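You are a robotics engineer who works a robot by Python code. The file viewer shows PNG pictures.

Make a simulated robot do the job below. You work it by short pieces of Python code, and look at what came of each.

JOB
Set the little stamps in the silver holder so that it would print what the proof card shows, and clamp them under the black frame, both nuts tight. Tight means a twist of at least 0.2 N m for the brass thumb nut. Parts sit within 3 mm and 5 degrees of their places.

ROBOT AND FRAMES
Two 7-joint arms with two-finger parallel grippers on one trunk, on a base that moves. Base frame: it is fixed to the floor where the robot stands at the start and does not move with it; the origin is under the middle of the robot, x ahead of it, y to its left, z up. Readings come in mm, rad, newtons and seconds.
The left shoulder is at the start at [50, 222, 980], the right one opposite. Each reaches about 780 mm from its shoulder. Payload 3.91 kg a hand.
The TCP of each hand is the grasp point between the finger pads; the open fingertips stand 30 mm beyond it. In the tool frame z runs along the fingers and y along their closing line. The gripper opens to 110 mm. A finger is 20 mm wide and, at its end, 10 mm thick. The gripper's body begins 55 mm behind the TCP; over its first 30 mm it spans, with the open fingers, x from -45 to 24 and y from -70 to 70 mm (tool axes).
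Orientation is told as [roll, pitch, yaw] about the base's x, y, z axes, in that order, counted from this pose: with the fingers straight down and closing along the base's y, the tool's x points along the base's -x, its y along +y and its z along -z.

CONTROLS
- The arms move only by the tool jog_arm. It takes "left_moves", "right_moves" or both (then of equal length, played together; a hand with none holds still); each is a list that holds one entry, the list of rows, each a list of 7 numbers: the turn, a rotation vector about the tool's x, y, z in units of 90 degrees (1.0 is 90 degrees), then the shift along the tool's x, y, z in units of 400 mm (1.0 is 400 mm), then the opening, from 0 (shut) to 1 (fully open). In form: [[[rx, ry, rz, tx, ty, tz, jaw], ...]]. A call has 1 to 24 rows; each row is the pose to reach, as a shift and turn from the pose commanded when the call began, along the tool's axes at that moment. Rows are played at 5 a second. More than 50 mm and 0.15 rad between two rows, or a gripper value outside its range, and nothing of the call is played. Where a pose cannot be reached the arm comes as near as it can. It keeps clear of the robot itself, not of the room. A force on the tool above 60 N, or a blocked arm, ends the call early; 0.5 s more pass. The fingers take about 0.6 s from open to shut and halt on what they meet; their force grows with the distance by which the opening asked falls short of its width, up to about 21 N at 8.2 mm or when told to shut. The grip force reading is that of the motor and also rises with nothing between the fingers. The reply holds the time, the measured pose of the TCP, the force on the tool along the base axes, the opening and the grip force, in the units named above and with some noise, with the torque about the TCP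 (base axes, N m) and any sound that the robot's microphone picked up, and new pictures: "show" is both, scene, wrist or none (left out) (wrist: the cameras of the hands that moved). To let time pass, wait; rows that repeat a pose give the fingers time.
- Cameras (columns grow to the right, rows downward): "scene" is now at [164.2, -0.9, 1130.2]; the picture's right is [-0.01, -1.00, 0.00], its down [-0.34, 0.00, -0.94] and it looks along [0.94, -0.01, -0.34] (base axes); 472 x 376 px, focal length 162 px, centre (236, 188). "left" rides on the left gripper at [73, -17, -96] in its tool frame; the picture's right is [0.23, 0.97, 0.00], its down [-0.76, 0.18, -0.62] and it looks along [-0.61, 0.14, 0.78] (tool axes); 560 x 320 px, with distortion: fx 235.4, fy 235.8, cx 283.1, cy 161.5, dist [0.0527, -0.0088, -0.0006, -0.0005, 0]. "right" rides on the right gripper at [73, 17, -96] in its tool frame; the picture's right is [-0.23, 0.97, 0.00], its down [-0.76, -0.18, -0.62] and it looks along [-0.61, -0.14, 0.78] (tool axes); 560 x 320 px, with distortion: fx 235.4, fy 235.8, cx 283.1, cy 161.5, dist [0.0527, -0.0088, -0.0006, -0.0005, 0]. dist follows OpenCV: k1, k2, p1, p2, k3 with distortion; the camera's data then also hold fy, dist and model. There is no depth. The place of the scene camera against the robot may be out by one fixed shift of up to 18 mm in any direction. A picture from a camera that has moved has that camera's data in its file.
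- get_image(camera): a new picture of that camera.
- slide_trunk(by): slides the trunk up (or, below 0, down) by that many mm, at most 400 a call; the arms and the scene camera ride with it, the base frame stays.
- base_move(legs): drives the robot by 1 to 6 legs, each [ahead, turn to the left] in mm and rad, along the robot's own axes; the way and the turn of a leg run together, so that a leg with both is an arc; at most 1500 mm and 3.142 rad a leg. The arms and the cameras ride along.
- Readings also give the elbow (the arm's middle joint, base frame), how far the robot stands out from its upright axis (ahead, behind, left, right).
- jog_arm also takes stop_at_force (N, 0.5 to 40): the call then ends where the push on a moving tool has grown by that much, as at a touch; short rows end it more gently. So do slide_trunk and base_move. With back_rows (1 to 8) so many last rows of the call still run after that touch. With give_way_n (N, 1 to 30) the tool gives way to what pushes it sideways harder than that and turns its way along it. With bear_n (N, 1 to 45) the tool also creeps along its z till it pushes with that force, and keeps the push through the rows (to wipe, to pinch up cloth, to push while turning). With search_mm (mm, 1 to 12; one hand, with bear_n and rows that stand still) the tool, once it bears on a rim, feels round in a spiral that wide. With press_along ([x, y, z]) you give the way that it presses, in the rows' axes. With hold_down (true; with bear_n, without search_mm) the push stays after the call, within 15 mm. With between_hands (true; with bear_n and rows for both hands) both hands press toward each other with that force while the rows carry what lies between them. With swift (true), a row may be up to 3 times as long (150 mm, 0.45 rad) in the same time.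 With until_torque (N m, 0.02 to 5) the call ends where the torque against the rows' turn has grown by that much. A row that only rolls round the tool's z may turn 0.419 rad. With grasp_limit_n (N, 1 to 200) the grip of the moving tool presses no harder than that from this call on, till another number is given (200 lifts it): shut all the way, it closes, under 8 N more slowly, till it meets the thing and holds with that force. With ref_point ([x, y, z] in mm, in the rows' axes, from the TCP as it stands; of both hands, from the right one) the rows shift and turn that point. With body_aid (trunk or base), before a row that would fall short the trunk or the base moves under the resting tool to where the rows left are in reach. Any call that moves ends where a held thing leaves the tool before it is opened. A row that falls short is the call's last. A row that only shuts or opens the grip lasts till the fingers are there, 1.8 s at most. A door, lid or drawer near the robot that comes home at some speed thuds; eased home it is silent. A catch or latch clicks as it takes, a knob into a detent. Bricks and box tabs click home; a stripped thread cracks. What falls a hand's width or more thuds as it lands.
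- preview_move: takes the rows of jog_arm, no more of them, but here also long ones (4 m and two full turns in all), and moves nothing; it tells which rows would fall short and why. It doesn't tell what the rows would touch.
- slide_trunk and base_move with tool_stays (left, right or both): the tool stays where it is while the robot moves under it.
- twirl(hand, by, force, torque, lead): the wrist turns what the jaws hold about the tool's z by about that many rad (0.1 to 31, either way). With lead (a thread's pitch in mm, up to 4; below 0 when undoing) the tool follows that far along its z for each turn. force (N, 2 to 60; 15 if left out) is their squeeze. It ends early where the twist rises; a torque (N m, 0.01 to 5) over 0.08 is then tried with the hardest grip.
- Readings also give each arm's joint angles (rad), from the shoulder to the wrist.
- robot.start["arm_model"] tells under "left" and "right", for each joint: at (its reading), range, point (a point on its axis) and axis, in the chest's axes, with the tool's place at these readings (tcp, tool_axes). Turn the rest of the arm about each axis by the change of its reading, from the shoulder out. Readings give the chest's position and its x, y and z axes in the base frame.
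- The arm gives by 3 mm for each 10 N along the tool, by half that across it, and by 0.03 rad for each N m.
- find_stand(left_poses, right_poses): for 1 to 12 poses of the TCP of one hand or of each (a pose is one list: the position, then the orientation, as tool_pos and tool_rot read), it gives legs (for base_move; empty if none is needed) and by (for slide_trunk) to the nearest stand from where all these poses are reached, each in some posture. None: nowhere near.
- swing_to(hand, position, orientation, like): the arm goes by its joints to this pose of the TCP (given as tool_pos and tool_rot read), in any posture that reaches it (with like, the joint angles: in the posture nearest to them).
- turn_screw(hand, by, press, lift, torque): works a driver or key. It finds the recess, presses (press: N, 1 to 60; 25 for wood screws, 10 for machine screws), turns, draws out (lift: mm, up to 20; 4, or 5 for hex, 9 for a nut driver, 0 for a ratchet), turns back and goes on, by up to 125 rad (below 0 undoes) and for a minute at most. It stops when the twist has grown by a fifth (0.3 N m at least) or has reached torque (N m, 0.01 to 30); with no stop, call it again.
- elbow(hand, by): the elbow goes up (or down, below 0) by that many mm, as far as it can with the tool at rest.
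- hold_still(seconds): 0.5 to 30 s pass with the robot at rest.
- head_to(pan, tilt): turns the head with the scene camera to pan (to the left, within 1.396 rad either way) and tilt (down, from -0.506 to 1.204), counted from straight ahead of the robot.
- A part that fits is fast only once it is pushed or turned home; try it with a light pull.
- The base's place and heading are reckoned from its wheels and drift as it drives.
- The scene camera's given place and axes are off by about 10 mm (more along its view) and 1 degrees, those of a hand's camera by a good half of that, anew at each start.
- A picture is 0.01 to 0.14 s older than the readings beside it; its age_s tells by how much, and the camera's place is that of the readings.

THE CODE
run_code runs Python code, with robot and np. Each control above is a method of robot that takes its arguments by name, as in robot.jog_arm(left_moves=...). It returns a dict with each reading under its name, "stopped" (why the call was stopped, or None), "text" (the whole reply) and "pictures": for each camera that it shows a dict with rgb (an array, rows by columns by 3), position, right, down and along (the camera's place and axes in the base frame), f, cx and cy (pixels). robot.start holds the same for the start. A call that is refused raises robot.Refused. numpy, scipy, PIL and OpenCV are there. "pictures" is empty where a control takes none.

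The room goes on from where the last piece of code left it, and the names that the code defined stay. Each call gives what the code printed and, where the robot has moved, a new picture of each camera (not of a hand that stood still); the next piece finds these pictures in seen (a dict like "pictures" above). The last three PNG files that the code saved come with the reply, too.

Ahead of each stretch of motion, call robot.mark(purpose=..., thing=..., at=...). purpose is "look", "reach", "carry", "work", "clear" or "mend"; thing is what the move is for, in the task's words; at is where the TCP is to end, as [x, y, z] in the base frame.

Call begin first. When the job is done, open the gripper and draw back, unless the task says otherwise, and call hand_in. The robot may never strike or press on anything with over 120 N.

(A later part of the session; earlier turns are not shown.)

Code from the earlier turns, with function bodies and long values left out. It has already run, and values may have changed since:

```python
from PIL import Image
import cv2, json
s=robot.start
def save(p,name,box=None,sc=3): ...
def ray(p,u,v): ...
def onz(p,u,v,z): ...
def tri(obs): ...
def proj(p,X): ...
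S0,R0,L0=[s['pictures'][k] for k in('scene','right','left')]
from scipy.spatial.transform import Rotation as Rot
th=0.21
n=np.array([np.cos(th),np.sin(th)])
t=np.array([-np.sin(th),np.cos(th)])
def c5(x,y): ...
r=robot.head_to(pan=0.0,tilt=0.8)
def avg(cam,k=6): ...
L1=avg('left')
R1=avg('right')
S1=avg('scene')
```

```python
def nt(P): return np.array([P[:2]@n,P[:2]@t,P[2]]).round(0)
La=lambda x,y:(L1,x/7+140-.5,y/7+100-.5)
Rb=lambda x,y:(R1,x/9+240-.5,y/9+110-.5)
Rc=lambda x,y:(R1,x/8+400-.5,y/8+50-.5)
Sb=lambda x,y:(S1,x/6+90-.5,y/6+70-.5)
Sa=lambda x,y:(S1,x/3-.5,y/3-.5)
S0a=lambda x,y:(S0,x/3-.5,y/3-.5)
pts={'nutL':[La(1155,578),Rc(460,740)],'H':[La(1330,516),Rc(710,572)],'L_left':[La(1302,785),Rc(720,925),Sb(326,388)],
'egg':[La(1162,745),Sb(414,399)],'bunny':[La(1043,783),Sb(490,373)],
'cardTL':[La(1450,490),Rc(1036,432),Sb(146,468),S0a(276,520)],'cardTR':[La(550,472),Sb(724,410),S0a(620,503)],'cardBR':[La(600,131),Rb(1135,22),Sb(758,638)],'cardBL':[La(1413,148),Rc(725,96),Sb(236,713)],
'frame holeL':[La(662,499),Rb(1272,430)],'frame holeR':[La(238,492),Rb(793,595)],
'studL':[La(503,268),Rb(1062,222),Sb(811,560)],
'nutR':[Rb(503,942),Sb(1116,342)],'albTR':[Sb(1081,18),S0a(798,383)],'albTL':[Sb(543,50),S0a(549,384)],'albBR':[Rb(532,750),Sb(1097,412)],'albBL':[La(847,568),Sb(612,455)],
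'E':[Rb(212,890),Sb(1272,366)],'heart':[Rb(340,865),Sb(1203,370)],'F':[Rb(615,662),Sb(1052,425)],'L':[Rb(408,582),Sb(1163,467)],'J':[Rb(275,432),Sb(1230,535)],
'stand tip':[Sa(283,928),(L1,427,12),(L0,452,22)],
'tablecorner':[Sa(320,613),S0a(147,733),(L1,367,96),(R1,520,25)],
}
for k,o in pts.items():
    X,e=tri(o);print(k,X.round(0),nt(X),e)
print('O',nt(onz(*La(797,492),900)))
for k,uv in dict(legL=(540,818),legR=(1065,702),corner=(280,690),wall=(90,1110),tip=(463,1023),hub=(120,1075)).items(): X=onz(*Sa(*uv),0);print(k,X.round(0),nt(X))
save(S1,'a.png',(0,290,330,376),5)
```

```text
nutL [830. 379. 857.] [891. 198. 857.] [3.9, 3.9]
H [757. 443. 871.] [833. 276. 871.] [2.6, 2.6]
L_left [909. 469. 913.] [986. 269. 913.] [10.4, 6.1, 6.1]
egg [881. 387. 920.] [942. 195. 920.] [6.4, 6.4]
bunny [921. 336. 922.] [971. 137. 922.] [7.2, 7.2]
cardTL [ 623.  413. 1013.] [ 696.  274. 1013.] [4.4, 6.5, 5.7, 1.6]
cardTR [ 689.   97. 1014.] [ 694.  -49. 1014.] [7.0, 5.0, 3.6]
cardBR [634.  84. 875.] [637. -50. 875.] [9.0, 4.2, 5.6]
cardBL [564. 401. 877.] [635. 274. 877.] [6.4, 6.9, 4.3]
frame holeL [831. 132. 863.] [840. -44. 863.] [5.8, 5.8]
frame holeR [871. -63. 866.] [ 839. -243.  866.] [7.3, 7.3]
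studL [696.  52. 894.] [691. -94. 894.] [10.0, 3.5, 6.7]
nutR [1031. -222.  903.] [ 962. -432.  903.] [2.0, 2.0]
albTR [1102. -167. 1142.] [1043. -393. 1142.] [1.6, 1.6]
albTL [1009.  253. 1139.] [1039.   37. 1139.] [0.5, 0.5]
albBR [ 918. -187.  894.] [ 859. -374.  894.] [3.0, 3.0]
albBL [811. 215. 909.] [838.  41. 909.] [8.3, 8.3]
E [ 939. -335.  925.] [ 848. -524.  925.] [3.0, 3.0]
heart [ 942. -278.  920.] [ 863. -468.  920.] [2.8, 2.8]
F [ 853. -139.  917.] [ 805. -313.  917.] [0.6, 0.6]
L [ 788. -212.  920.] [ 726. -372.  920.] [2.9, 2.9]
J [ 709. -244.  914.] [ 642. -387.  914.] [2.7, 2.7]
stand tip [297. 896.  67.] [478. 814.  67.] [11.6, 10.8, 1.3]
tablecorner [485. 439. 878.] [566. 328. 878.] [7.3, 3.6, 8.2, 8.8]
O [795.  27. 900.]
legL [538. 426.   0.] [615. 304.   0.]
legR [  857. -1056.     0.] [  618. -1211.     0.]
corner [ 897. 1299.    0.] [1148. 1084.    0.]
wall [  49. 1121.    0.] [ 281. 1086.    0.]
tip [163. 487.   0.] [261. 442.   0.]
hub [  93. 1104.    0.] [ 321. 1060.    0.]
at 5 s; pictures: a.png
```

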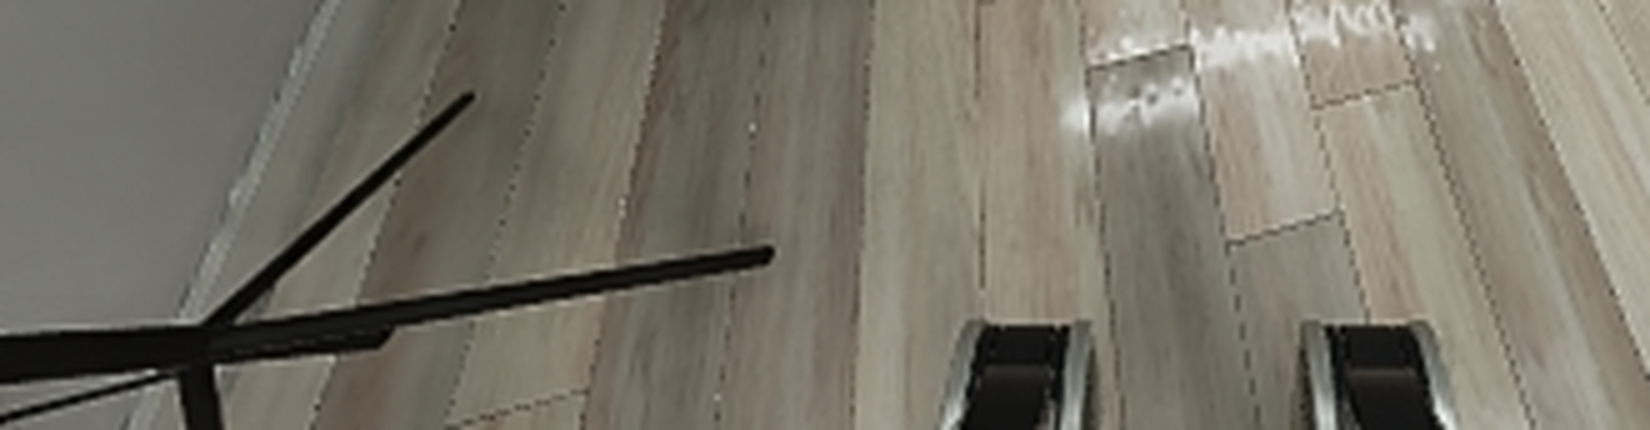

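```python
from scipy.optimize import least_squares
AM=s['arm_model']
R_DOWN=np.diag([-1.,1,-1])
def Rrpy(rpy): return Rot.from_euler('xyz',rpy).as_matrix()@R_DOWN
def rpy_of(R): return Rot.from_matrix(R@R_DOWN.T).as_euler('xyz')
def rodr(a,q):
    K=np.array([[0,-a[2],a[1]],[a[2],0,-a[0]],[-a[1],a[0],0]]);return np.eye(3)+np.sin(q)*K+(1-np.cos(q))*K@K
AMn={h:dict(at=np.array(m['at']),pt=np.array(m['point']),ax=np.array(m['axis'])/np.linalg.norm(m['axis'],axis=1)[:,None],rg=np.array(m['range']),tcp=np.array(m['tcp']),R=np.array(m['tool_axes']).T) for h,m in AM.items()}
def fk(h,q,full=False):
    m=AMn[h];R=np.eye(3);T=np.zeros(3);pts=[];axs=[]
    for i in range(7):
        pts.append(R@m['pt'][i]+T);axs.append(R@m['ax'][i])
        Ri=rodr(m['ax'][i],q[i]-m['at'][i]);T=T+R@(m['pt'][i]-Ri@m['pt'][i]);R=R@Ri
    if full: return R@m['tcp']+T,R@m['R'],np.array(pts),np.array(axs)
    return R@m['tcp']+T,R@m['R']
def ik(h,P,R,q0,it=80):
    m=AMn[h];q=np.array(q0,float)
    for _ in range(it):
        p,Rr,pts,axs=fk(h,q,True)
        e=np.r_[(P-p)/300,Rot.from_matrix(R@Rr.T).as_rotvec()]
        if np.linalg.norm(e)<1e-4: break
        J=np.r_[np.cross(axs,p-pts).T/300,axs.T]
        dq=J.T@np.linalg.solve(J@J.T+1e-3*np.eye(6),e)
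        act=~(((q<=m['rg'][:,0]+1e-6)&(dq<0))|((q>=m['rg'][:,1]-1e-6)&(dq>0)))
        J=J*act;dq=J.T@np.linalg.solve(J@J.T+1e-3*np.eye(6),e)
        dq*=min(1,0.3/np.abs(dq).max());q=np.clip(q+dq,m['rg'][:,0],m['rg'][:,1])
    return q,np.linalg.norm(e[:3])*300,np.linalg.norm(e[3:]),pts[3]
for k in('L_left','egg','bunny','H','nutL'): print(k,[nt(onz(*o,903 if k!='nutL' else 884)) for o in pts[k]])
for bn,bt in((425,-100),(425,-135),(425,-165)):
    print('stand',bn,bt)
    for h,nm,P,yaw in [('left','L',(1003,272,925),0),('left','slot7',(690,-262,935),np.pi/2),('left','slot7',(690,-262,935),-np.pi/2),('left','slot7hi',(690,-262,1060),np.pi/2),('left','slot1',(690,-130,935),np.pi/2),('right','nut',(985,-445,908),0),('right','slot4',(690,-195,935),np.pi/2),('right','slot4',(690,-195,935),-np.pi/2),('right','studL',(690,-95,935),np.pi/2)]:
        q,e1,e2,el=ik(h,np.array(P)-[bn,bt,1220],Rrpy([0,0,yaw]),AMn[h]['at']);print(h,nm,q,round(e1,1),round(e2,3),el.round(0))
def W(nn,tt,z): return list(np.r_[nn*n+tt*t,z].round(1))
print(robot.find_stand(left_poses=[W(1003,272,925)+[0,0,.21],W(690,-262,935)+[0,0,.21+1.57]],right_poses=[W(985,-445,908)+[0,0,.21],W(690,-195,935)+[0,0,.21+1.57]])['text'])
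```

```text
L_left [array([987., 278., 903.]), array([1000.,  270.,  903.]), array([1021.,  278.,  903.])]
egg [array([958., 203., 903.]), array([984., 200., 903.])]
bunny [array([989., 144., 903.]), array([1019.,  139.,  903.])]
H [array([802., 267., 903.]), array([808., 257., 903.])]
nutL [array([860., 194., 884.]), array([870., 185., 884.])]
stand 425 -100
left L [ 1.535  0.616 -2.008  0.759  1.894 -1.24   0.095] 0.0 0.0 [303. 379. -17.]
left slot7 [ 1.975 -0.401 -2.203  1.526  2.263 -0.819  3.002] 33.9 0.137 [301.  91.  94.]
left slot7 [ 1.717 -0.389 -1.991  1.529  1.744 -1.106  0.277] 0.0 0.0 [317.  92.  31.]
left slot7hi [ 2.406 -0.401 -2.049  1.607  2.56  -0.923  3.002] 10.9 0.032 [236.  90. 192.]
left slot1 [ 2.323 -0.401 -2.438  2.011  2.425 -0.375  3.002] 8.7 0.034 [257.  94. 173.]
right nut [ 1.685  0.575 -2.398  0.955 -0.985  1.039 -2.967] 0.0 0.0 [ 307. -373.   15.]
right slot4 [ 2.059  0.226 -2.438  2.333 -1.705  0.717 -2.763] 0.0 0.0 [ 316. -276.  124.]
right slot4 [ 2.198  0.04  -2.566  2.333 -1.649  0.48   0.423] 0.0 0.0 [ 301. -223.  161.]
right studL [ 2.101 -0.152 -2.323  2.097 -1.386  0.629 -2.773] 0.0 0.0 [ 309. -163.  136.]
stand 425 -135
left L [ 1.508  0.617 -1.996  0.63   1.924 -1.262 -0.031] 0.0 0.0 [302. 380. -24.]
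left slot7 [ 2.102 -0.401 -2.276  1.671  2.352 -0.687  3.002] 26.4 0.105 [288.  92. 125.]
left slot7 [ 1.732 -0.282 -2.     1.679  1.69  -1.087  0.327] 0.0 0.0 [328. 122.  37.]
left slot7hi [ 2.483 -0.377 -2.087  1.726  2.597 -0.848  3.002] 0.0 0.0 [223.  96. 208.]
left slot1 [ 2.37  -0.401 -2.506  2.117  2.408 -0.266  3.002] 4.1 0.016 [249.  95. 182.]
right nut [ 1.704  0.525 -2.411  1.012 -0.991  1.016 -2.875] 0.0 0.0 [ 314. -360.   20.]
right slot4 [ 2.079  0.073 -2.399  2.262 -1.605  0.665 -2.732] 0.0 0.0 [ 317. -231.  132.]
right slot4 [ 2.293 -0.205 -2.565  2.262 -1.399  0.306  0.357] 0.0 0.0 [ 278. -151.  179.]
right studL [ 2.094 -0.245 -2.281  1.992 -1.278  0.649 -2.819] 0.0 0.0 [ 303. -135.  131.]
stand 425 -165
left L [ 1.47   0.586 -1.981  0.454  1.96  -1.296 -0.17 ] 0.0 0.0 [306. 372. -34.]
left slot7 [ 2.187 -0.401 -2.328  1.783  2.397 -0.587  3.002] 20.3 0.081 [277.  93. 144.]
left slot7 [ 1.739 -0.191 -2.009  1.795  1.64  -1.078  0.361] 0.0 0.0 [336. 148.  40.]
left slot7hi [ 2.506 -0.301 -2.109  1.842  2.571 -0.8    3.002] 0.0 0.0 [224. 118. 219.]
left slot1 [ 2.402 -0.401 -2.566  2.2    2.381 -0.18   3.002] 2.5 0.005 [244.  96. 188.]
right nut [ 1.715  0.475 -2.417  1.044 -0.992  1.002 -2.804] 0.0 0.0 [ 320. -347.   24.]
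right slot4 [ 2.092 -0.039 -2.364  2.191 -1.507  0.638 -2.738] 0.0 0.0 [ 314. -197.  136.]
right slot4 [ 2.389 -0.401 -2.558  2.191 -0.84   0.187 -0.056] 0.0 0.0 [246. -96. 185.]
right studL [ 2.078 -0.316 -2.247  1.892 -1.201  0.682 -2.86 ] 0.0 0.0 [ 299. -115.  124.]
legs: [[450.0, 0.0], [0.0, 0.262]]
by: -100.0
at 5 s; pictures: scene
```

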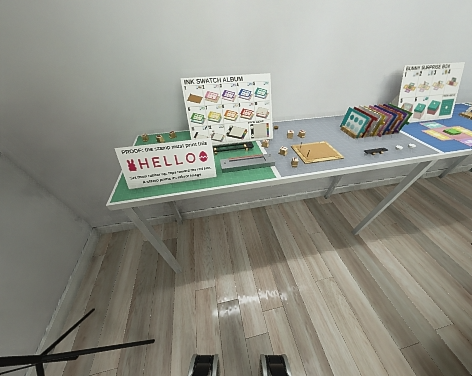

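```python
def sim_legs(p,legs):
    x,y,h=p
    for L,a in legs:
        c=L*np.sinc(a/2/np.pi);x+=c*np.cos(h+a/2);y+=c*np.sin(h+a/2);h+=a
    return np.array([x,y,h])
goal=420*n-130*t
p0=r['robot x, y, heading']
sol=least_squares(lambda v:sim_legs(p0,[(v[0],v[1]),(v[0],th-p0[2]-v[1])])[:2]-goal,[220,-.2]).x
legs=[[sol[0],sol[1]],[sol[0],th-p0[2]-sol[1]]];print(legs,goal)
robot.mark(purpose='reach',thing='little stamps and silver holder (drive up to the table)',at=W(777,60,1364))
r=robot.base_move(legs=[[float(a),float(b)] for a,b in legs]);print(r['text'])
S2=avg('scene');L2=avg('left');R2=avg('right')
save(S2,'a.png',(0,90,472,376),3.5)
save(L2,'b.png',(130,0,480,200),4.5)
save(R2,'c.png',(130,0,480,200),4.5)
```

```text
[[np.float64(222.0305653030282), np.float64(-0.2697453519145465)], [np.float64(222.0305653030282), np.float64(0.4817453519145465)]] [437.873 -39.591]
t: 8.2
left_tool_pos: [748.0, 225.7, 1365.5]
left_tool_rot: [0.0, 0.0, 0.217]
left_contact_force: [-0.1, 0.7, -0.1]
left_torque: [0.01, -0.01, -0.01]
left_finger_gap: 110.0
left_grip_force: 0.0
left_joint angles: [2.525, 0.658, -1.754, 1.504, 2.325, -2.011, 0.953]
left_elbow: [547.2, 389.3, 1421.2]
right_tool_pos: [780.8, -69.6, 1442.7]
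right_tool_rot: [0.002, 0.0, 0.214]
right_contact_force: [0.0, -0.6, 0.3]
right_torque: [0.02, 0.01, 0.04]
right_finger_gap: 109.6
right_grip_force: 0.1
right_joint angles: [2.834, 0.276, -2.084, 1.171, -0.447, 2.012, -2.313]
right_elbow: [646.3, -279.4, 1491.6]
trunk travel left (down, up): [-461.0, 21.0]
robot x, y, heading: [442.3, -34.3, 0.214]
stands out: [403.0, 293.0, 456.0, 361.0]
chest position: [440.8, -35.8, 1219.5]
chest axes: [[0.977, 0.2131, 0.0003], [-0.2131, 0.977, 0.0002], [-0.0003, -0.0002, 1.0]]
head pan, tilt: [0.0, 0.801]
at 8 s; pictures: scene, right, left, a.png, b.png, c.png
```

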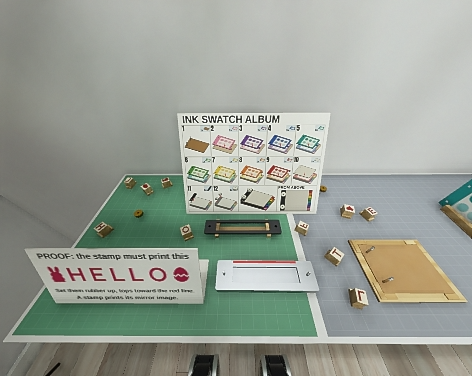

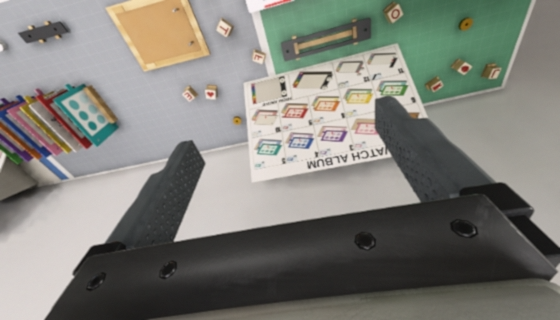

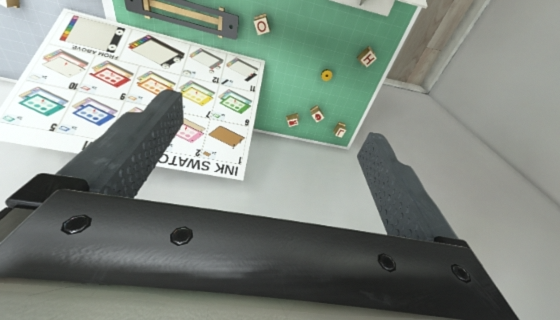

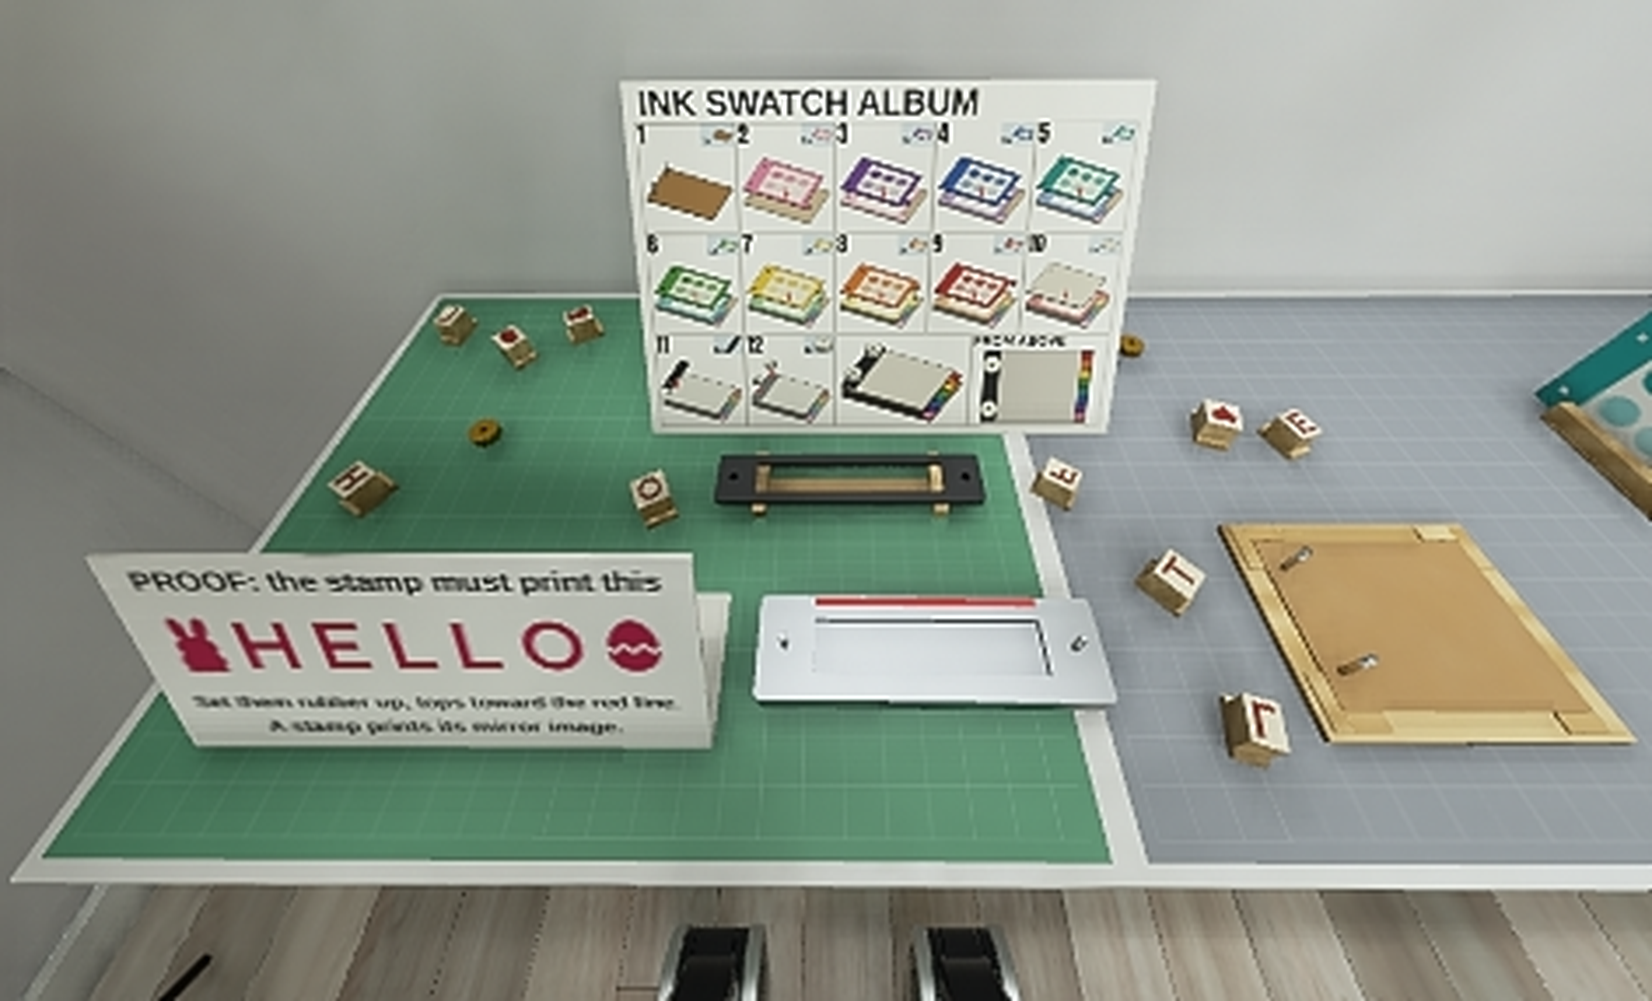

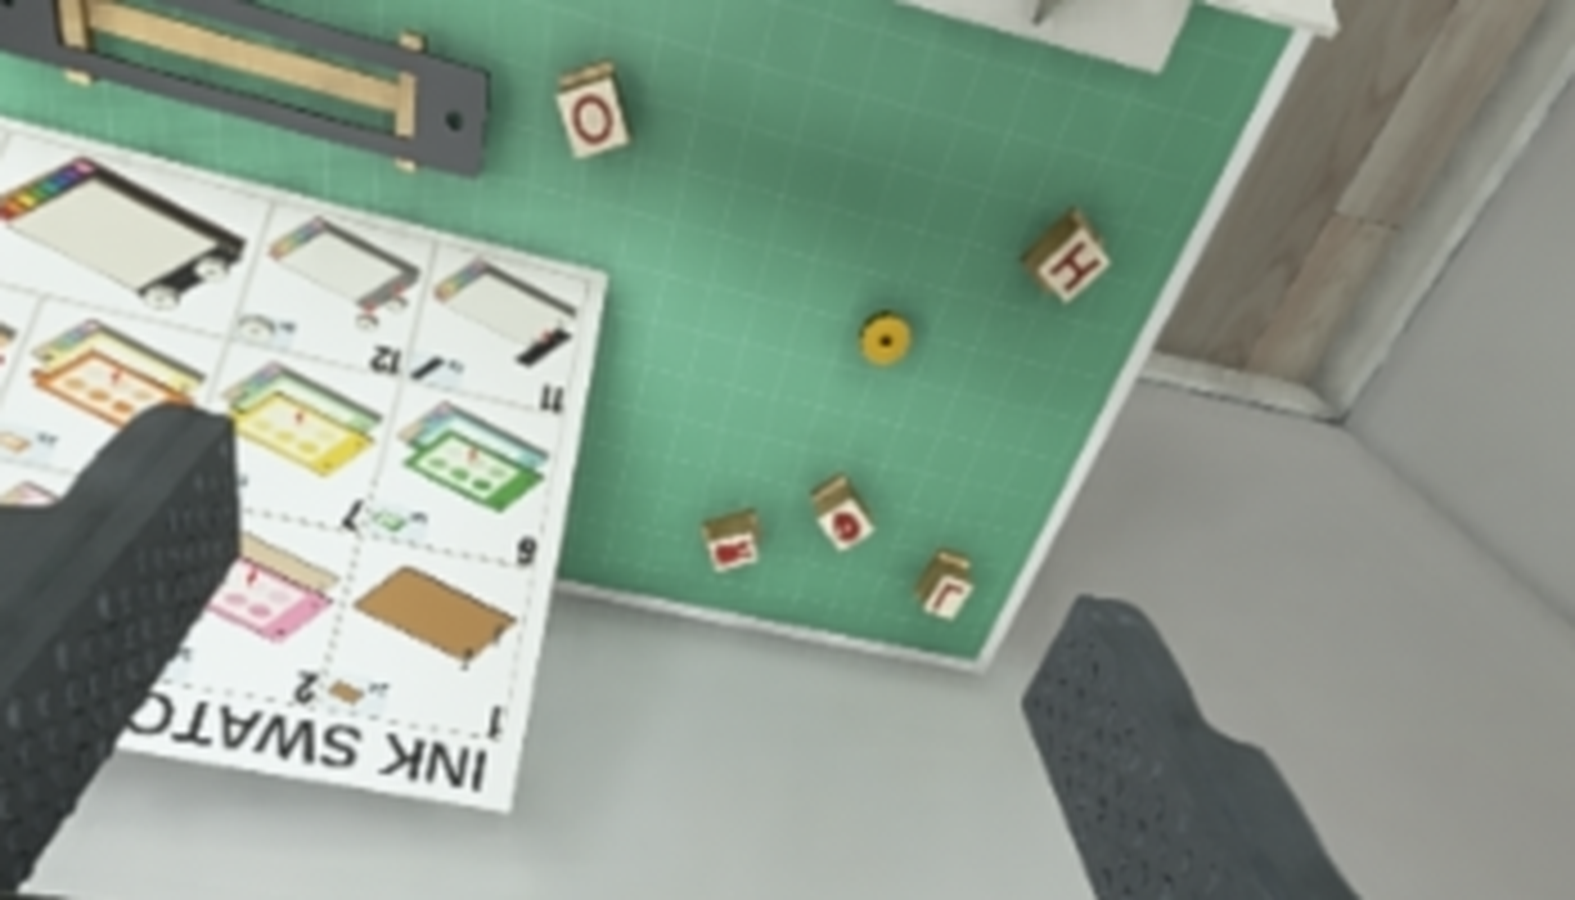

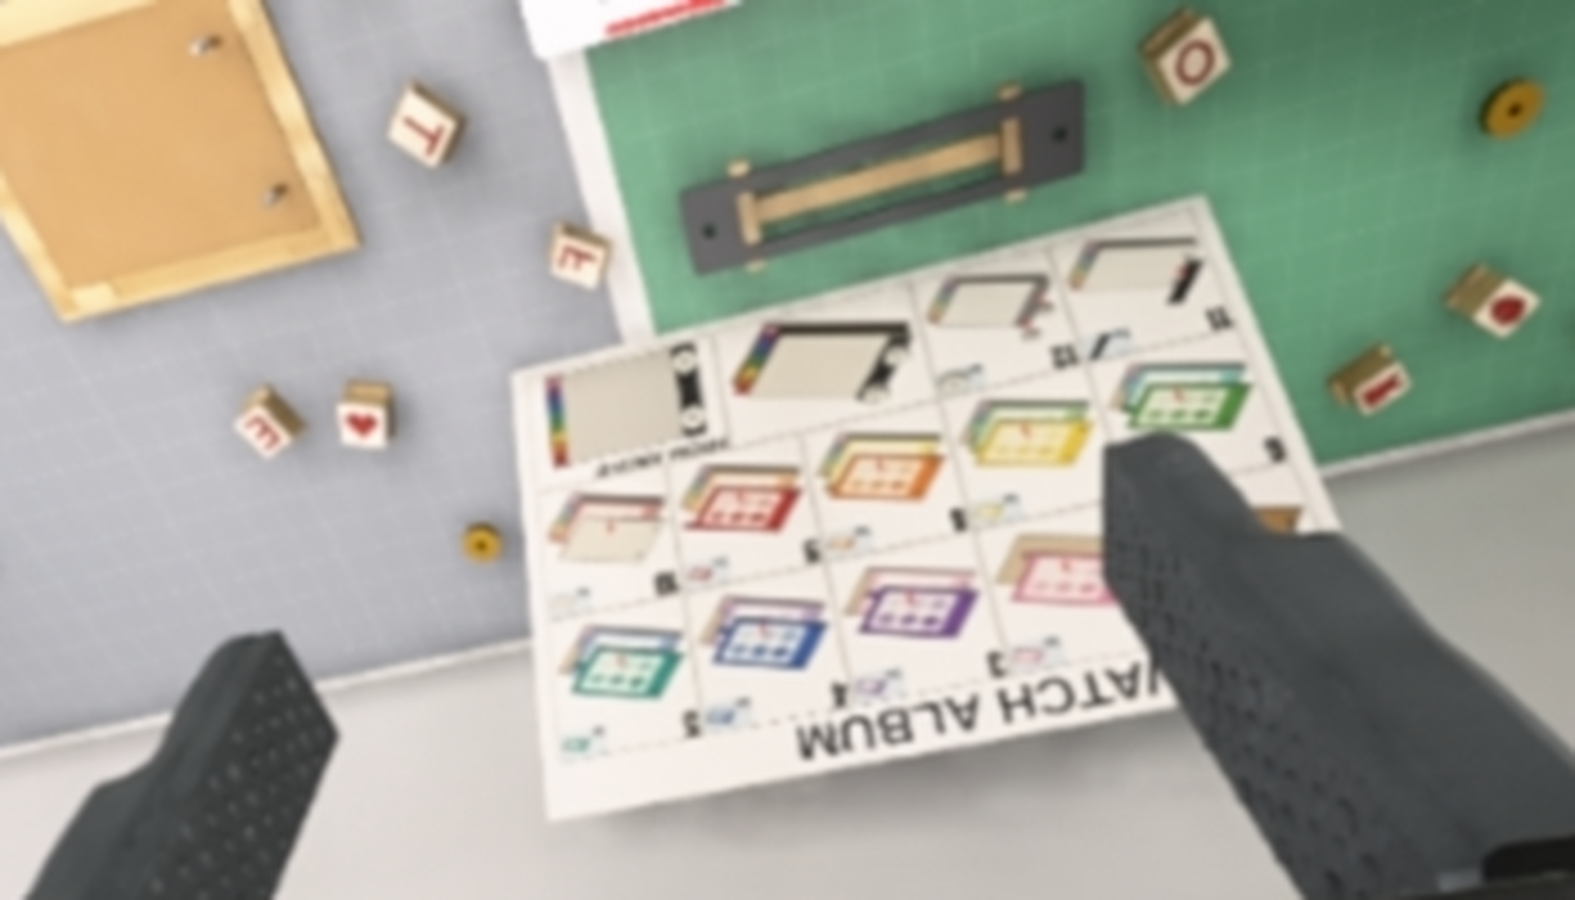

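```python
for i in range(4):
    g=robot.get_image(camera='left');p=g['pictures']['left'];print(p['position'],p['along'].round(5)*1000,p['right']*1000)
print(g['text'],g['taken'])
print(np.std([robot.get_image(camera='left')['pictures']['left']['rgb'].astype(float) for _ in range(3)],0).mean())
def crops(items,name,sc=12,half=18,cols=4):
    tiles=[]
    for p,u,v in items:
        im=np.asarray(p['rgb']).astype(np.float32);u0=int(round(u))-half;v0=int(round(v))-half
        M=np.array([[1/sc,0,u0-.5+.5/sc],[0,1/sc,v0-.5+.5/sc]])
        tl=cv2.warpAffine(im,M,(2*half*sc,2*half*sc),flags=cv2.INTER_CUBIC|cv2.WARP_INVERSE_MAP).clip(0,255).astype(np.uint8)
        cv2.putText(tl,f'{u0},{v0}',(3,14),0,.5,(255,255,0),1);tiles.append(tl)
    while len(tiles)%cols: tiles.append(np.zeros_like(tiles[0]))
    Image.fromarray(np.vstack([np.hstack(tiles[i:i+cols]) for i in range(0,len(tiles),cols)])).save(name)
crops([(L2,262,25),(L2,367,57),(L2,292,120),(L2,317,114),(L2,340,130),(R2,189,94),(R2,258,57),(S2,358,298),(S2,369,214),(S2,302,228),(S2,186,232),(S2,103,230)],'a.png',sc=12,half=16)
```

```text
[ 679.7  193.5 1459.7] [ 563.2  268.4 -781.5] [-430.4  902.6   -0.2]
[ 679.7  193.5 1459.7] [ 563.2  268.4 -781.5] [-430.4  902.6   -0.2]
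[ 679.7  193.5 1459.7] [ 563.2  268.4 -781.5] [-430.4  902.6   -0.2]
[ 679.7  193.5 1459.7] [ 563.2  268.4 -781.5] [-430.4  902.6   -0.2]
taken 
6.547714102728801
at 8 s; pictures: a.png
```

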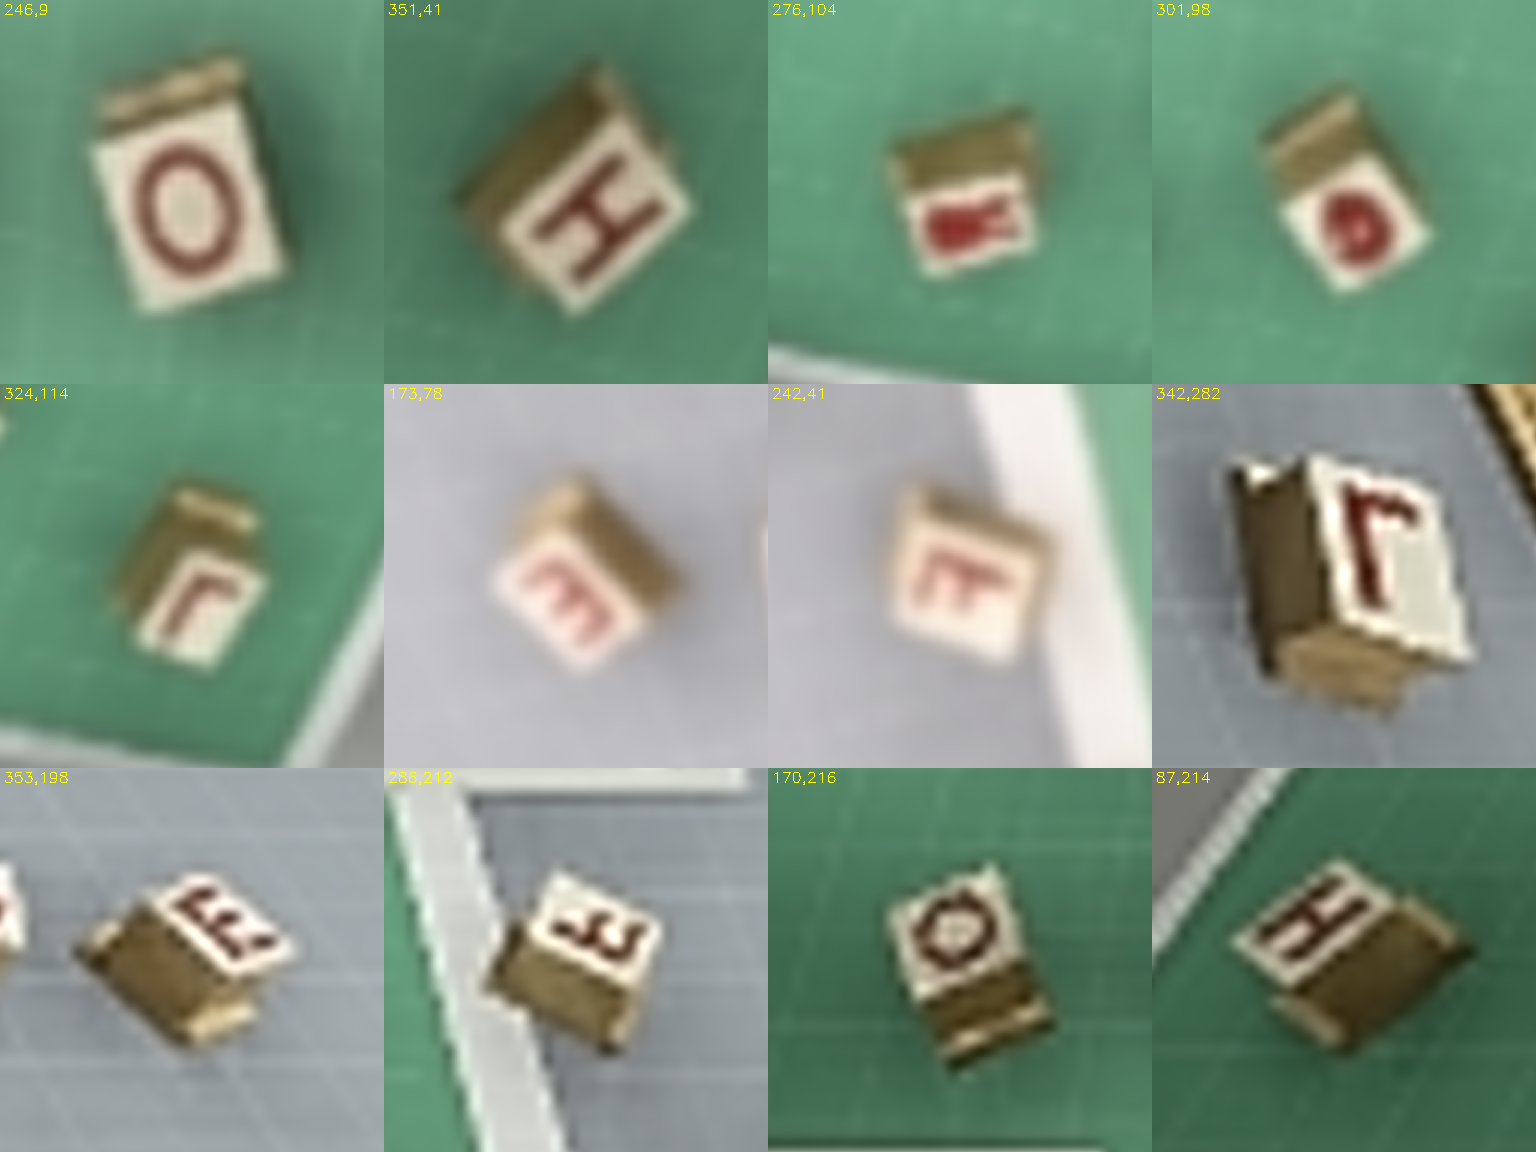

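```python
def camR(p):
    M=np.c_[p['right'],p['down'],p['along']];U,_,Vt=np.linalg.svd(M);return U@Vt
for h,ps,rs in(('left',[L0,L2],[s,r]),('right',[R0,R2],[s,r])):
    for p,q in zip(ps,rs):
        Rt=Rrpy(q[h+'_tool_rot']);print(h,Rt.T@(p['position']-q[h+'_tool_pos']),(Rt.T@camR(p)).T.ravel().round(4)*1000)
        Cp=np.array(q['chest position']);Ca=np.array(q['chest axes']).T
        f_,R_=fk(h,q[h+'_joint angles']);print('  fk',Cp+Ca@f_,q[h+'_tool_pos'])
for h,p in(('left',L0),('right',R0)):
    Rt=Rrpy(s[h+'_tool_rot']);print(h,proj(p,[s[h+'_tool_pos']+Rt@np.array([x,y,30.]) for y in(-55,55) for x in(10,-10)]).ravel())
crops([(L2,176,108),(L2,368,148),(R2,195,153),(R2,382,112)],'a.png',sc=14,half=28,cols=2)
```

```text
left [ 72.628 -16.761 -94.144] [ 227.5  973.8    1.5 -761.8  178.9 -622.7 -606.6  140.5  782.5]
  fk [ 356.741  189.424 1123.899] [356.4, 189.5, 1124.3]
left [ 73.631 -16.74  -94.2  ] [ 226.   974.1    0.2 -761.3  176.7 -623.9 -607.8  140.8  781.5]
  fk [ 748.147  225.425 1364.907] [748.0, 225.7, 1365.5]
right [ 73.41   16.327 -93.927] [-225.6  974.2   -0.9 -761.3 -176.9 -623.8 -607.9 -140.1  781.6]
  fk [ 325.103 -106.062 1202.38 ] [325.2, -105.0, 1204.1]
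right [ 72.894  17.466 -95.565] [-226.3  974.1    0.1 -761.2 -176.7 -624.  -607.8 -141.3  781.5]
  fk [ 780.462  -70.178 1443.679] [780.8, -69.6, 1442.7]
left [188.824  94.417 189.521 125.904 374.287 134.033 360.181 159.178]
right [192.79  134.617 206.782 159.687 378.114  95.621 377.278 126.92 ]
at 8 s; pictures: a.png
```

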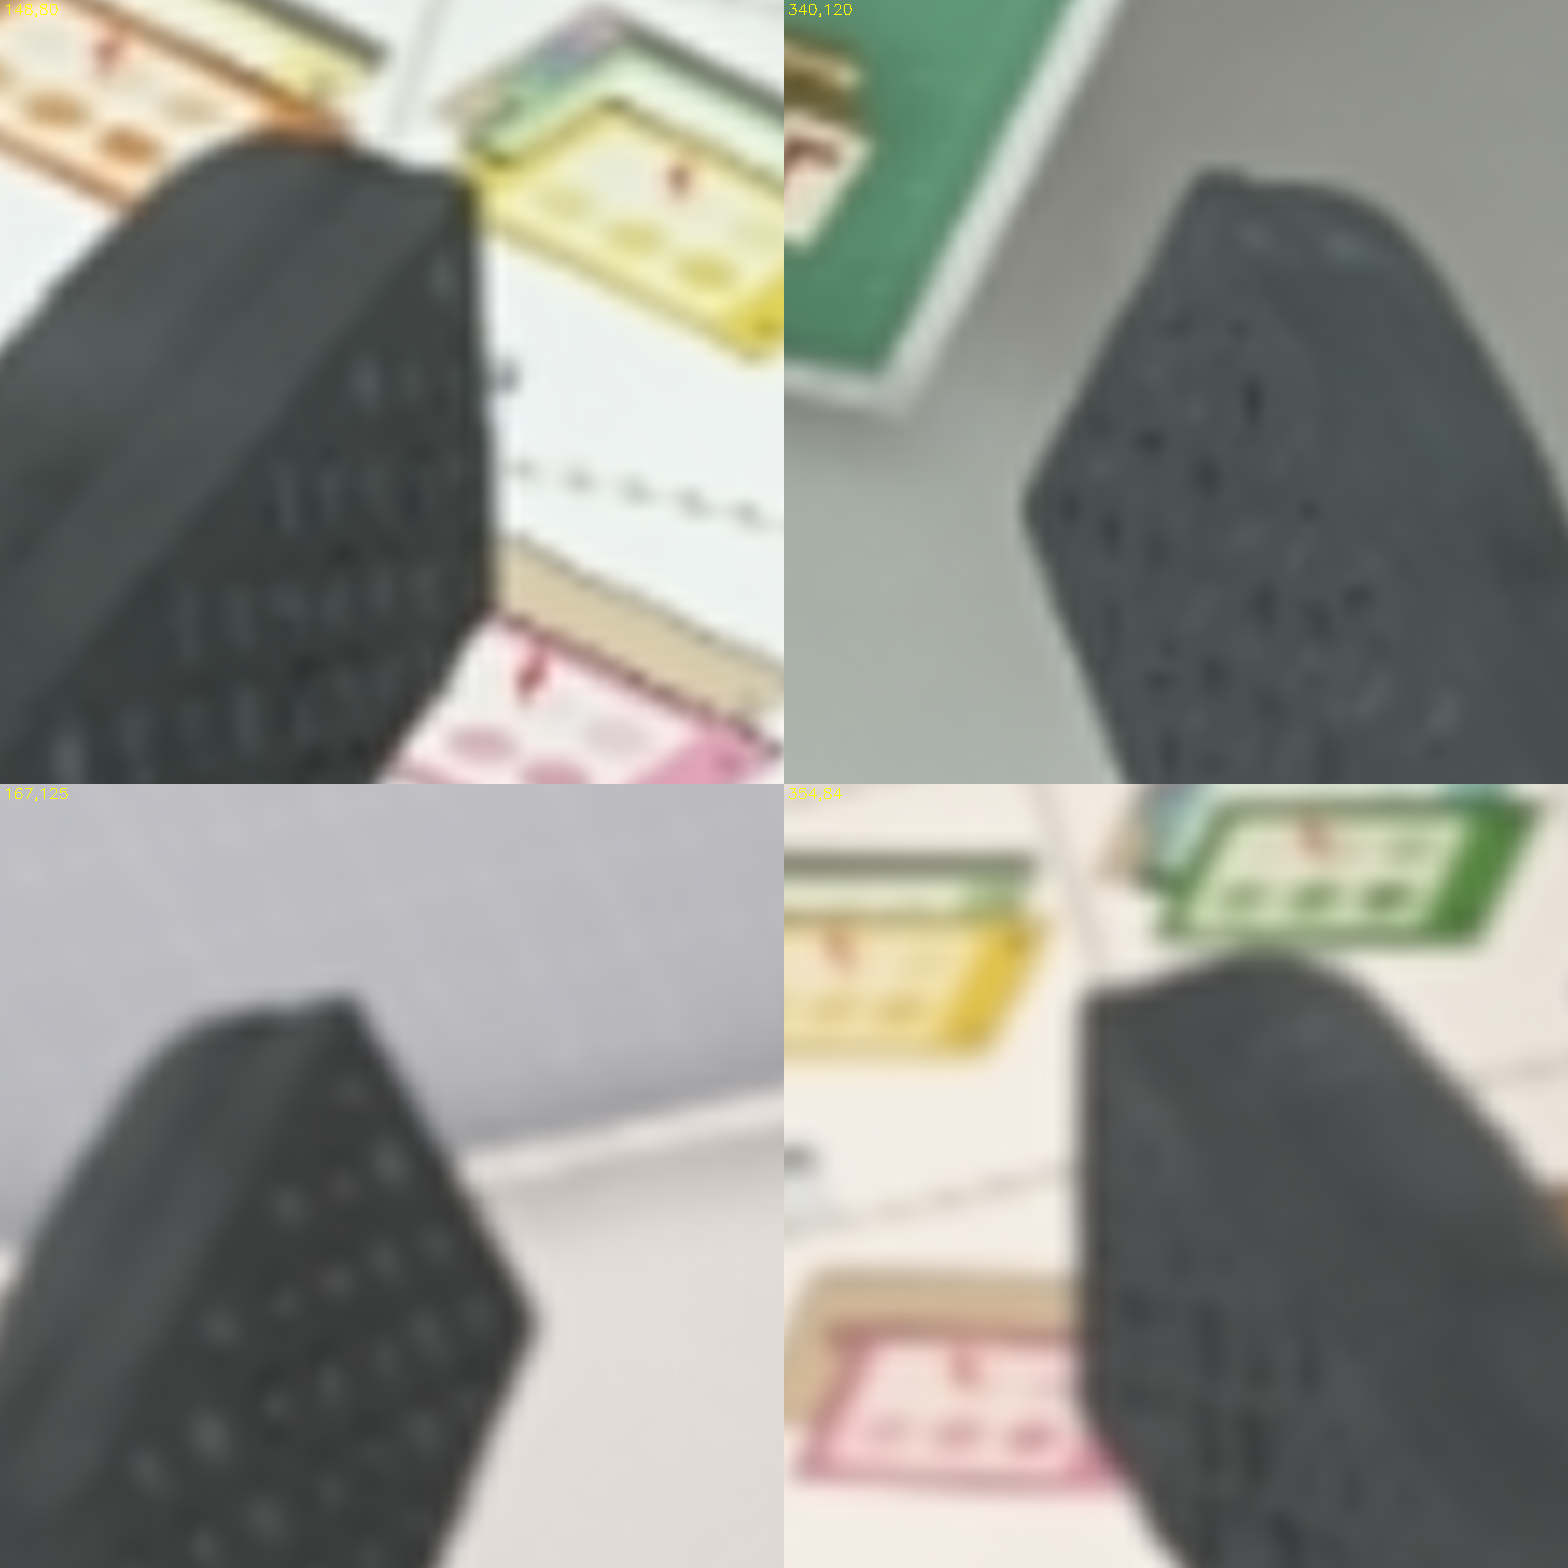

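```python
RT=Rot.from_euler('z',th).as_matrix()   # table frame -> base
def toB(P): return [float(x) for x in (RT@np.array(P,float)).round(1)]
def mount(sg):
    c=np.array([73.1,-16.96*sg,-94.05]);a=-c/np.linalg.norm(c);rr=np.cross(a,[0,0,1.]);rr/=np.linalg.norm(rr);rr*=np.sign(rr[1])
    return c,np.c_[rr,np.cross(a,rr),a]
MNT={'left':mount(1),'right':mount(-1),'scene':(np.zeros(3),np.eye(3))}
CAL={k:np.zeros(6) for k in MNT}
def toolpose(p,h):
    Rt=RT.T@camR(p)@MNT[h][1].T;return RT.T@np.array(p['position'])-Rt@MNT[h][0],Rt
def camT(p,h,cal=None,pose=None):
    cal=CAL[h] if cal is None else cal
    P,Rt=toolpose(p,h) if pose is None else pose
    Rc=Rt@MNT[h][1]@Rot.from_rotvec(cal[3:]).as_matrix()
    q=dict(p);q.update(position=P+Rt@(MNT[h][0]+cal[:3]),right=Rc[:,0],down=Rc[:,1],along=Rc[:,2]);return q
IM={'S0':(S0,'scene',0),'S1':(S1,'scene',0),'L1':(L1,'left',0),'R1':(R1,'right',0),'R0':(R0,'right',0),'L0':(L0,'left',0),'S2':(S2,'scene',1),'L2':(L2,'left',1),'R2':(R2,'right',1)}
def C(k): return camT(IM[k][0],IM[k][1])
OBS=[]
nm={id(v[0]):k for k,v in IM.items()}
ren={'L_left':'Ll','J':'Lr','L':'T','frame holeL':'holeL','frame holeR':'holeR'}
for k,o in pts.items():
    if k in('stand tip','studL'): continue
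    for p,u,v in o: OBS.append((nm[id(p)],ren.get(k,k),u,v,1.0))
def add(im,d,org=(0,0),sc=1,sig=.5):
    for k,(x,y) in d.items(): OBS.append((im,k,x/sc+org[0]-(.5 if sc!=1 else 0),y/sc+org[1]-(.5 if sc!=1 else 0),sig))
add('S2',dict(H=(99.8,226.2),O=(185.3,229),F=(303.1,224.3),E=(371,210.6),Lr=(361.2,295.8)))
add('S2',dict(nutL=(484,431),nutR=(1132,343),holeL=(733,477),holeR=(967,478),albTL=(620,81),albTR=(1158,80),albBL=(653,432),albBR=(1108,433),cardTL=(86,555),cardTR=(692,554),cardBL=(197,745),cardBR=(711,747),matFL=(42,857),matFR=(1113,863),matBL=(442,297),T=(1178,570),heart=(1222,412),bunny=(579,316),egg=(508,336),Ll=(449,316),tablecorner=(10,880),redL=(815,602),redR=(1035,603)),(0,90),3.5)
add('L2',dict(holeL=(454,121),albBL=(608,273),albTL=(511,812),nutL=(885,341),matBL=(977,660),cardTL=(1336,35)),(130,0),4.5)
add('L2',dict(O=(261.3,25.8),H=(368.2,58.4),bunny=(292.3,122.2),egg=(317.6,116.3),Ll=(340.3,132.2)))
add('R2',dict(holeL=(1060,133),holeR=(709,231),O=(1195,62),nutL=(1515,111),egg=(1507,309),bunny=(1382,393),albBL=(1202,196),albBR=(511,374),albTR=(548,821),nutR=(481,546),T=(421,134),heart=(362,426),redR=(607,30)),(130,0),4.5)
add('R2',dict(E=(188,95.3),F=(257.9,57.7)))
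add('L1',dict(matFL=(1572,22),matBL=(1372,812),redL=(465,324)),(140,100),7,1)
add('R1',dict(matFR=(452,162),redL=(1025,303),redR=(632,447)),(240,110),9,1)
add('R0',dict(matFR=(720,181),redL=(1137,284),redR=(845,365)),(150,140),5,1)
FING=[('left',110,[(181.5,91.9),(182.9,122.9),(369.2,131.5),(356.2,155.8)]),('right',109.8,[(191.6,139.2),(205.2,163.1),(374.9,98.4),(374.4,128.2)])]
PT={}
def BA(extra=None,show=True):
    names=sorted({o[1] for o in OBS if sum(q[1]==o[1] for q in OBS)>1})
    for k in names:
        if k not in PT: PT[k]=tri([(C(o[0]),o[2],o[3]) for o in OBS if o[1]==k])[0]
    TP={k:toolpose(v[0],v[1]) for k,v in IM.items()}
    by={k:[o for o in OBS if o[0]==k and o[1] in names] for k in IM}
    def res(x):
        cal=dict(left=x[:6],right=x[6:12],scene=x[12:18]);b=x[18:21];w=x[21];X=dict(zip(names,x[22:].reshape(-1,3)));out=[]
        for k,(p,h,st) in IM.items():
            if not by[k]: continue
            P,Rt=TP[k]
            if st==0: Rz=rodr([0,0,1],b[2]);P=Rz@P+[b[0],b[1],0];Rt=Rz@Rt
            q=camT(p,h,cal[h],(P,Rt))
            out.append(((proj(q,[X[o[1]] for o in by[k]])-[o[2:4] for o in by[k]])/np.array([[o[4]] for o in by[k]])).ravel())
        for h,g,uv in FING:
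            q=camT(L2,h,cal[h],(np.zeros(3),np.eye(3)))
            out.append((proj(q,[[a*w,y*g/2,30] for y in(-1,1) for a in(1,-1)])-uv).ravel()/.5)
        for h in cal: out.append(cal[h]/(np.array([4,4,4,.007,.007,.007])*(2.5 if h=='scene' else 1)))
        out.append(b/[8,8,.015]);out.append([(w-10)/.5])
        zs=np.array([X[k][2] for k in('H','O','F','E','Lr','T','heart','bunny','egg','Ll')]);out.append((zs-zs.mean())/.5)
        zs=np.array([X[k][2] for k in('matFL','matFR','matBL')]);out.append((zs-zs.mean())/.5)
        out.append([(X['nutL'][2]-X['nutR'][2])/.5,(X['holeL'][2]-X['holeR'][2])/.5,(X['redL'][2]-X['redR'][2])/.5])
        if extra: out.append(extra(X))
        return np.concatenate(out)
    x0=np.r_[CAL['left'],CAL['right'],CAL['scene'],0,0,0,10,np.ravel([PT[k] for k in names])]
    so=least_squares(res,x0,loss='soft_l1',x_scale='jac');x=so.x
    CAL.update(left=x[:6],right=x[6:12],scene=x[12:18]);PT.update(zip(names,x[22:].reshape(-1,3)))
    print('rms',np.sqrt(np.mean(so.fun**2)),{k:(v*[1,1,1,1e3,1e3,1e3]).round(1) for k,v in CAL.items()},x[18:22])
    al=[o for k in IM for o in by[k]];e=so.fun[:2*len(al)].reshape(-1,2)
    print([(o[:2],ee.round(1)) for o,ee in zip(al,e) if np.abs(ee).max()>2.2])
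    if show:
        for k in names: print(k,PT[k].round(1))
BA()
```

```text
rms 0.45817449318040565 {'left': array([  0.3,   4.2,   0.9, -13.2,  -5.7,   1.6]), 'right': array([ 1.1,  0. ,  0.3,  5.7,  4.7, 12.1]), 'scene': array([-6.3,  2.6, 20. , -3.1, -5.3,  2.5])} [-0.04  -1.054  0.006  9.662]
[(('L1', 'tablecorner'), array([-0.2,  3.4]))]
E [ 877.2 -527.9  893.7]
F [ 827.1 -307.3  893.7]
H [819.9 274.2 893.7]
Ll [1015.8  287.2  893.6]
Lr [ 655.2 -381.7  893.7]
O [811.5  27.7 893.6]
T [ 748.1 -368.5  893.6]
albBL [883.9  46.1 869.1]
albBR [ 886.9 -372.8  865.3]
albTL [1033.8   47.3 1126.4]
albTR [1034.1 -370.7 1126.3]
bunny [1016.5  149.   893.6]
cardBL [643.9 284.7 867.4]
cardBR [644.7 -42.6 867.6]
cardTL [ 708.   284.8 1003.7]
cardTR [ 710.3  -43.1 1002.1]
egg [983.1 210.3 893.7]
heart [ 888.6 -466.4  893.7]
holeL [829.9 -36.  881.1]
holeR [ 830.8 -231.5  881.1]
matBL [1076.7  338.8  863.1]
matFL [591.  337.  863.1]
matFR [ 592.2 -278.6  863.1]
nutL [881.  199.9 875.7]
nutR [ 992.5 -430.4  875.7]
redL [ 727.8 -106.9  884.2]
redR [ 727.6 -262.1  884.2]
tablecorner [581. 342. 866.]
at 8 s; pictures: none, as the robot has not moved
```

```python
def rect(q,cn,ct,z,hn=25,ht=25,sc=8,grid=10):
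    # top view: up = +n, left = +t
    nn,tt=np.meshgrid(cn+hn-(np.arange(int(2*hn*sc))+.5)/sc,ct+ht-(np.arange(int(2*ht*sc))+.5)/sc,indexing='ij')
    uv=proj(q,np.c_[nn.ravel(),tt.ravel(),np.full(nn.size,z)]).astype(np.float32)
    im=cv2.remap(np.asarray(q['rgb']).astype(np.float32),uv[:,0].reshape(nn.shape),uv[:,1].reshape(nn.shape),cv2.INTER_CUBIC).clip(0,255).astype(np.uint8)
    if grid:
        for a in np.arange(np.ceil((cn-hn)/grid)*grid,cn+hn,grid):
            y=int((cn+hn-a)*sc);cv2.line(im,(0,y),(8,y),(0,0,255),1);cv2.putText(im,str(int(a)),(9,y+4),0,.35,(0,0,255),1)
        for a in np.arange(np.ceil((ct-ht)/grid)*grid,ct+ht,grid):
            x=int((ct+ht-a)*sc);cv2.line(im,(x,0),(x,8),(0,0,255),1);cv2.putText(im,str(int(a)),(x-12,20),0,.35,(0,0,255),1)
    return im
def grid(ims,name,cols=4):
    ims=list(ims)
    while len(ims)%cols: ims.append(np.zeros_like(ims[0]))
    Image.fromarray(np.vstack([np.hstack(ims[i:i+cols]) for i in range(0,len(ims),cols)])).save(name)
from scipy.ndimage import map_coordinates,gaussian_filter
def corners(x,z,l,w):
    u=np.array([np.cos(x[2]),np.sin(x[2])]);v=np.array([-u[1],u[0]])
    return np.array([[*(x[:2]+a*l/2*u+b*w/2*v),z] for a,b in((1,1),(-1,1),(-1,-1),(1,-1))])
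def edgepts(q,A,B,inside,g,rng=2.5,k=10,sign=1,lo=.15,hi=.85,thr=4):
    f=np.linspace(lo,hi,k);uv=proj(q,A+f[:,None]*(B-A));d=proj(q,A+(f[:,None]+.01)*(B-A))-uv;d/=np.linalg.norm(d,axis=1)[:,None];nr=np.c_[-d[:,1],d[:,0]]
    if (proj(q,inside)[0]-uv[k//2])@nr[k//2]<0: nr=-nr
    ss=np.arange(-rng,rng+.01,.05);out=[]
    for ff,c,m,dd in zip(f,uv,nr,d):
        if not(3<c[0]<g.shape[1]-4 and 3<c[1]<g.shape[0]-4): continue
        pr=sum(map_coordinates(g,[c[1]+ss*m[1]+e*dd[1],c[0]+ss*m[0]+e*dd[0]],order=3,prefilter=False) for e in(-.5,0,.5))/3
        gr=sign*np.gradient(pr,ss) if sign else np.abs(np.gradient(pr,ss));i=gr.argmax()
        if 0<i<len(ss)-1 and gr[i]>thr: out.append((ff,c+ss[i]*m,m))
    return out
def fitstamp(qs,x0,z,l=28,w=22,free=False,freez=False,edges=(0,1,2,3),rng=2.5):
    x=np.r_[x0,z,l,w].astype(float)
    for it in range(4):
        ob=[];cs=corners(x,*x[3:])
        for q in qs:
            g=np.asarray(q['rgb'],float)@[.5,0,.5]
            for i in edges:
                e=edgepts(q,cs[i],cs[(i+1)%4],cs.mean(0),g,rng=rng if it<2 else 1.5)
                if e: ob.append((q,i,*[np.array(a) for a in zip(*e)]))
        def res(y):
            cs=corners(y,*y[3:])
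            return np.concatenate([((proj(q,cs[i]+f[:,None]*(cs[(i+1)%4]-cs[i]))-uv)*m).sum(1) for q,i,f,uv,m in ob]+[[(y[3]-z)*(.001 if freez else 100),(y[4]-l)*(.01 if free else 100),(y[5]-w)*(.01 if free else 100)]])
        so=least_squares(res,x,loss='soft_l1',f_scale=.2);x=so.x
    return x,round(float(np.sqrt(np.mean(so.fun**2))),2),len(so.fun)-3
grid([rect(C(im),*PT[k]) for im,k in(('L2','egg'),('L2','O'),('L2','Ll'),('S2','Lr'),('R2','E'),('L2','H'),('L2','bunny'),('S2','E'))],'a.png')
Image.fromarray(rect(C('S2'),700,-170,884.5,55,150,5)).save('b.png')
```

```text
at 8 s; pictures: a.png, b.png
```

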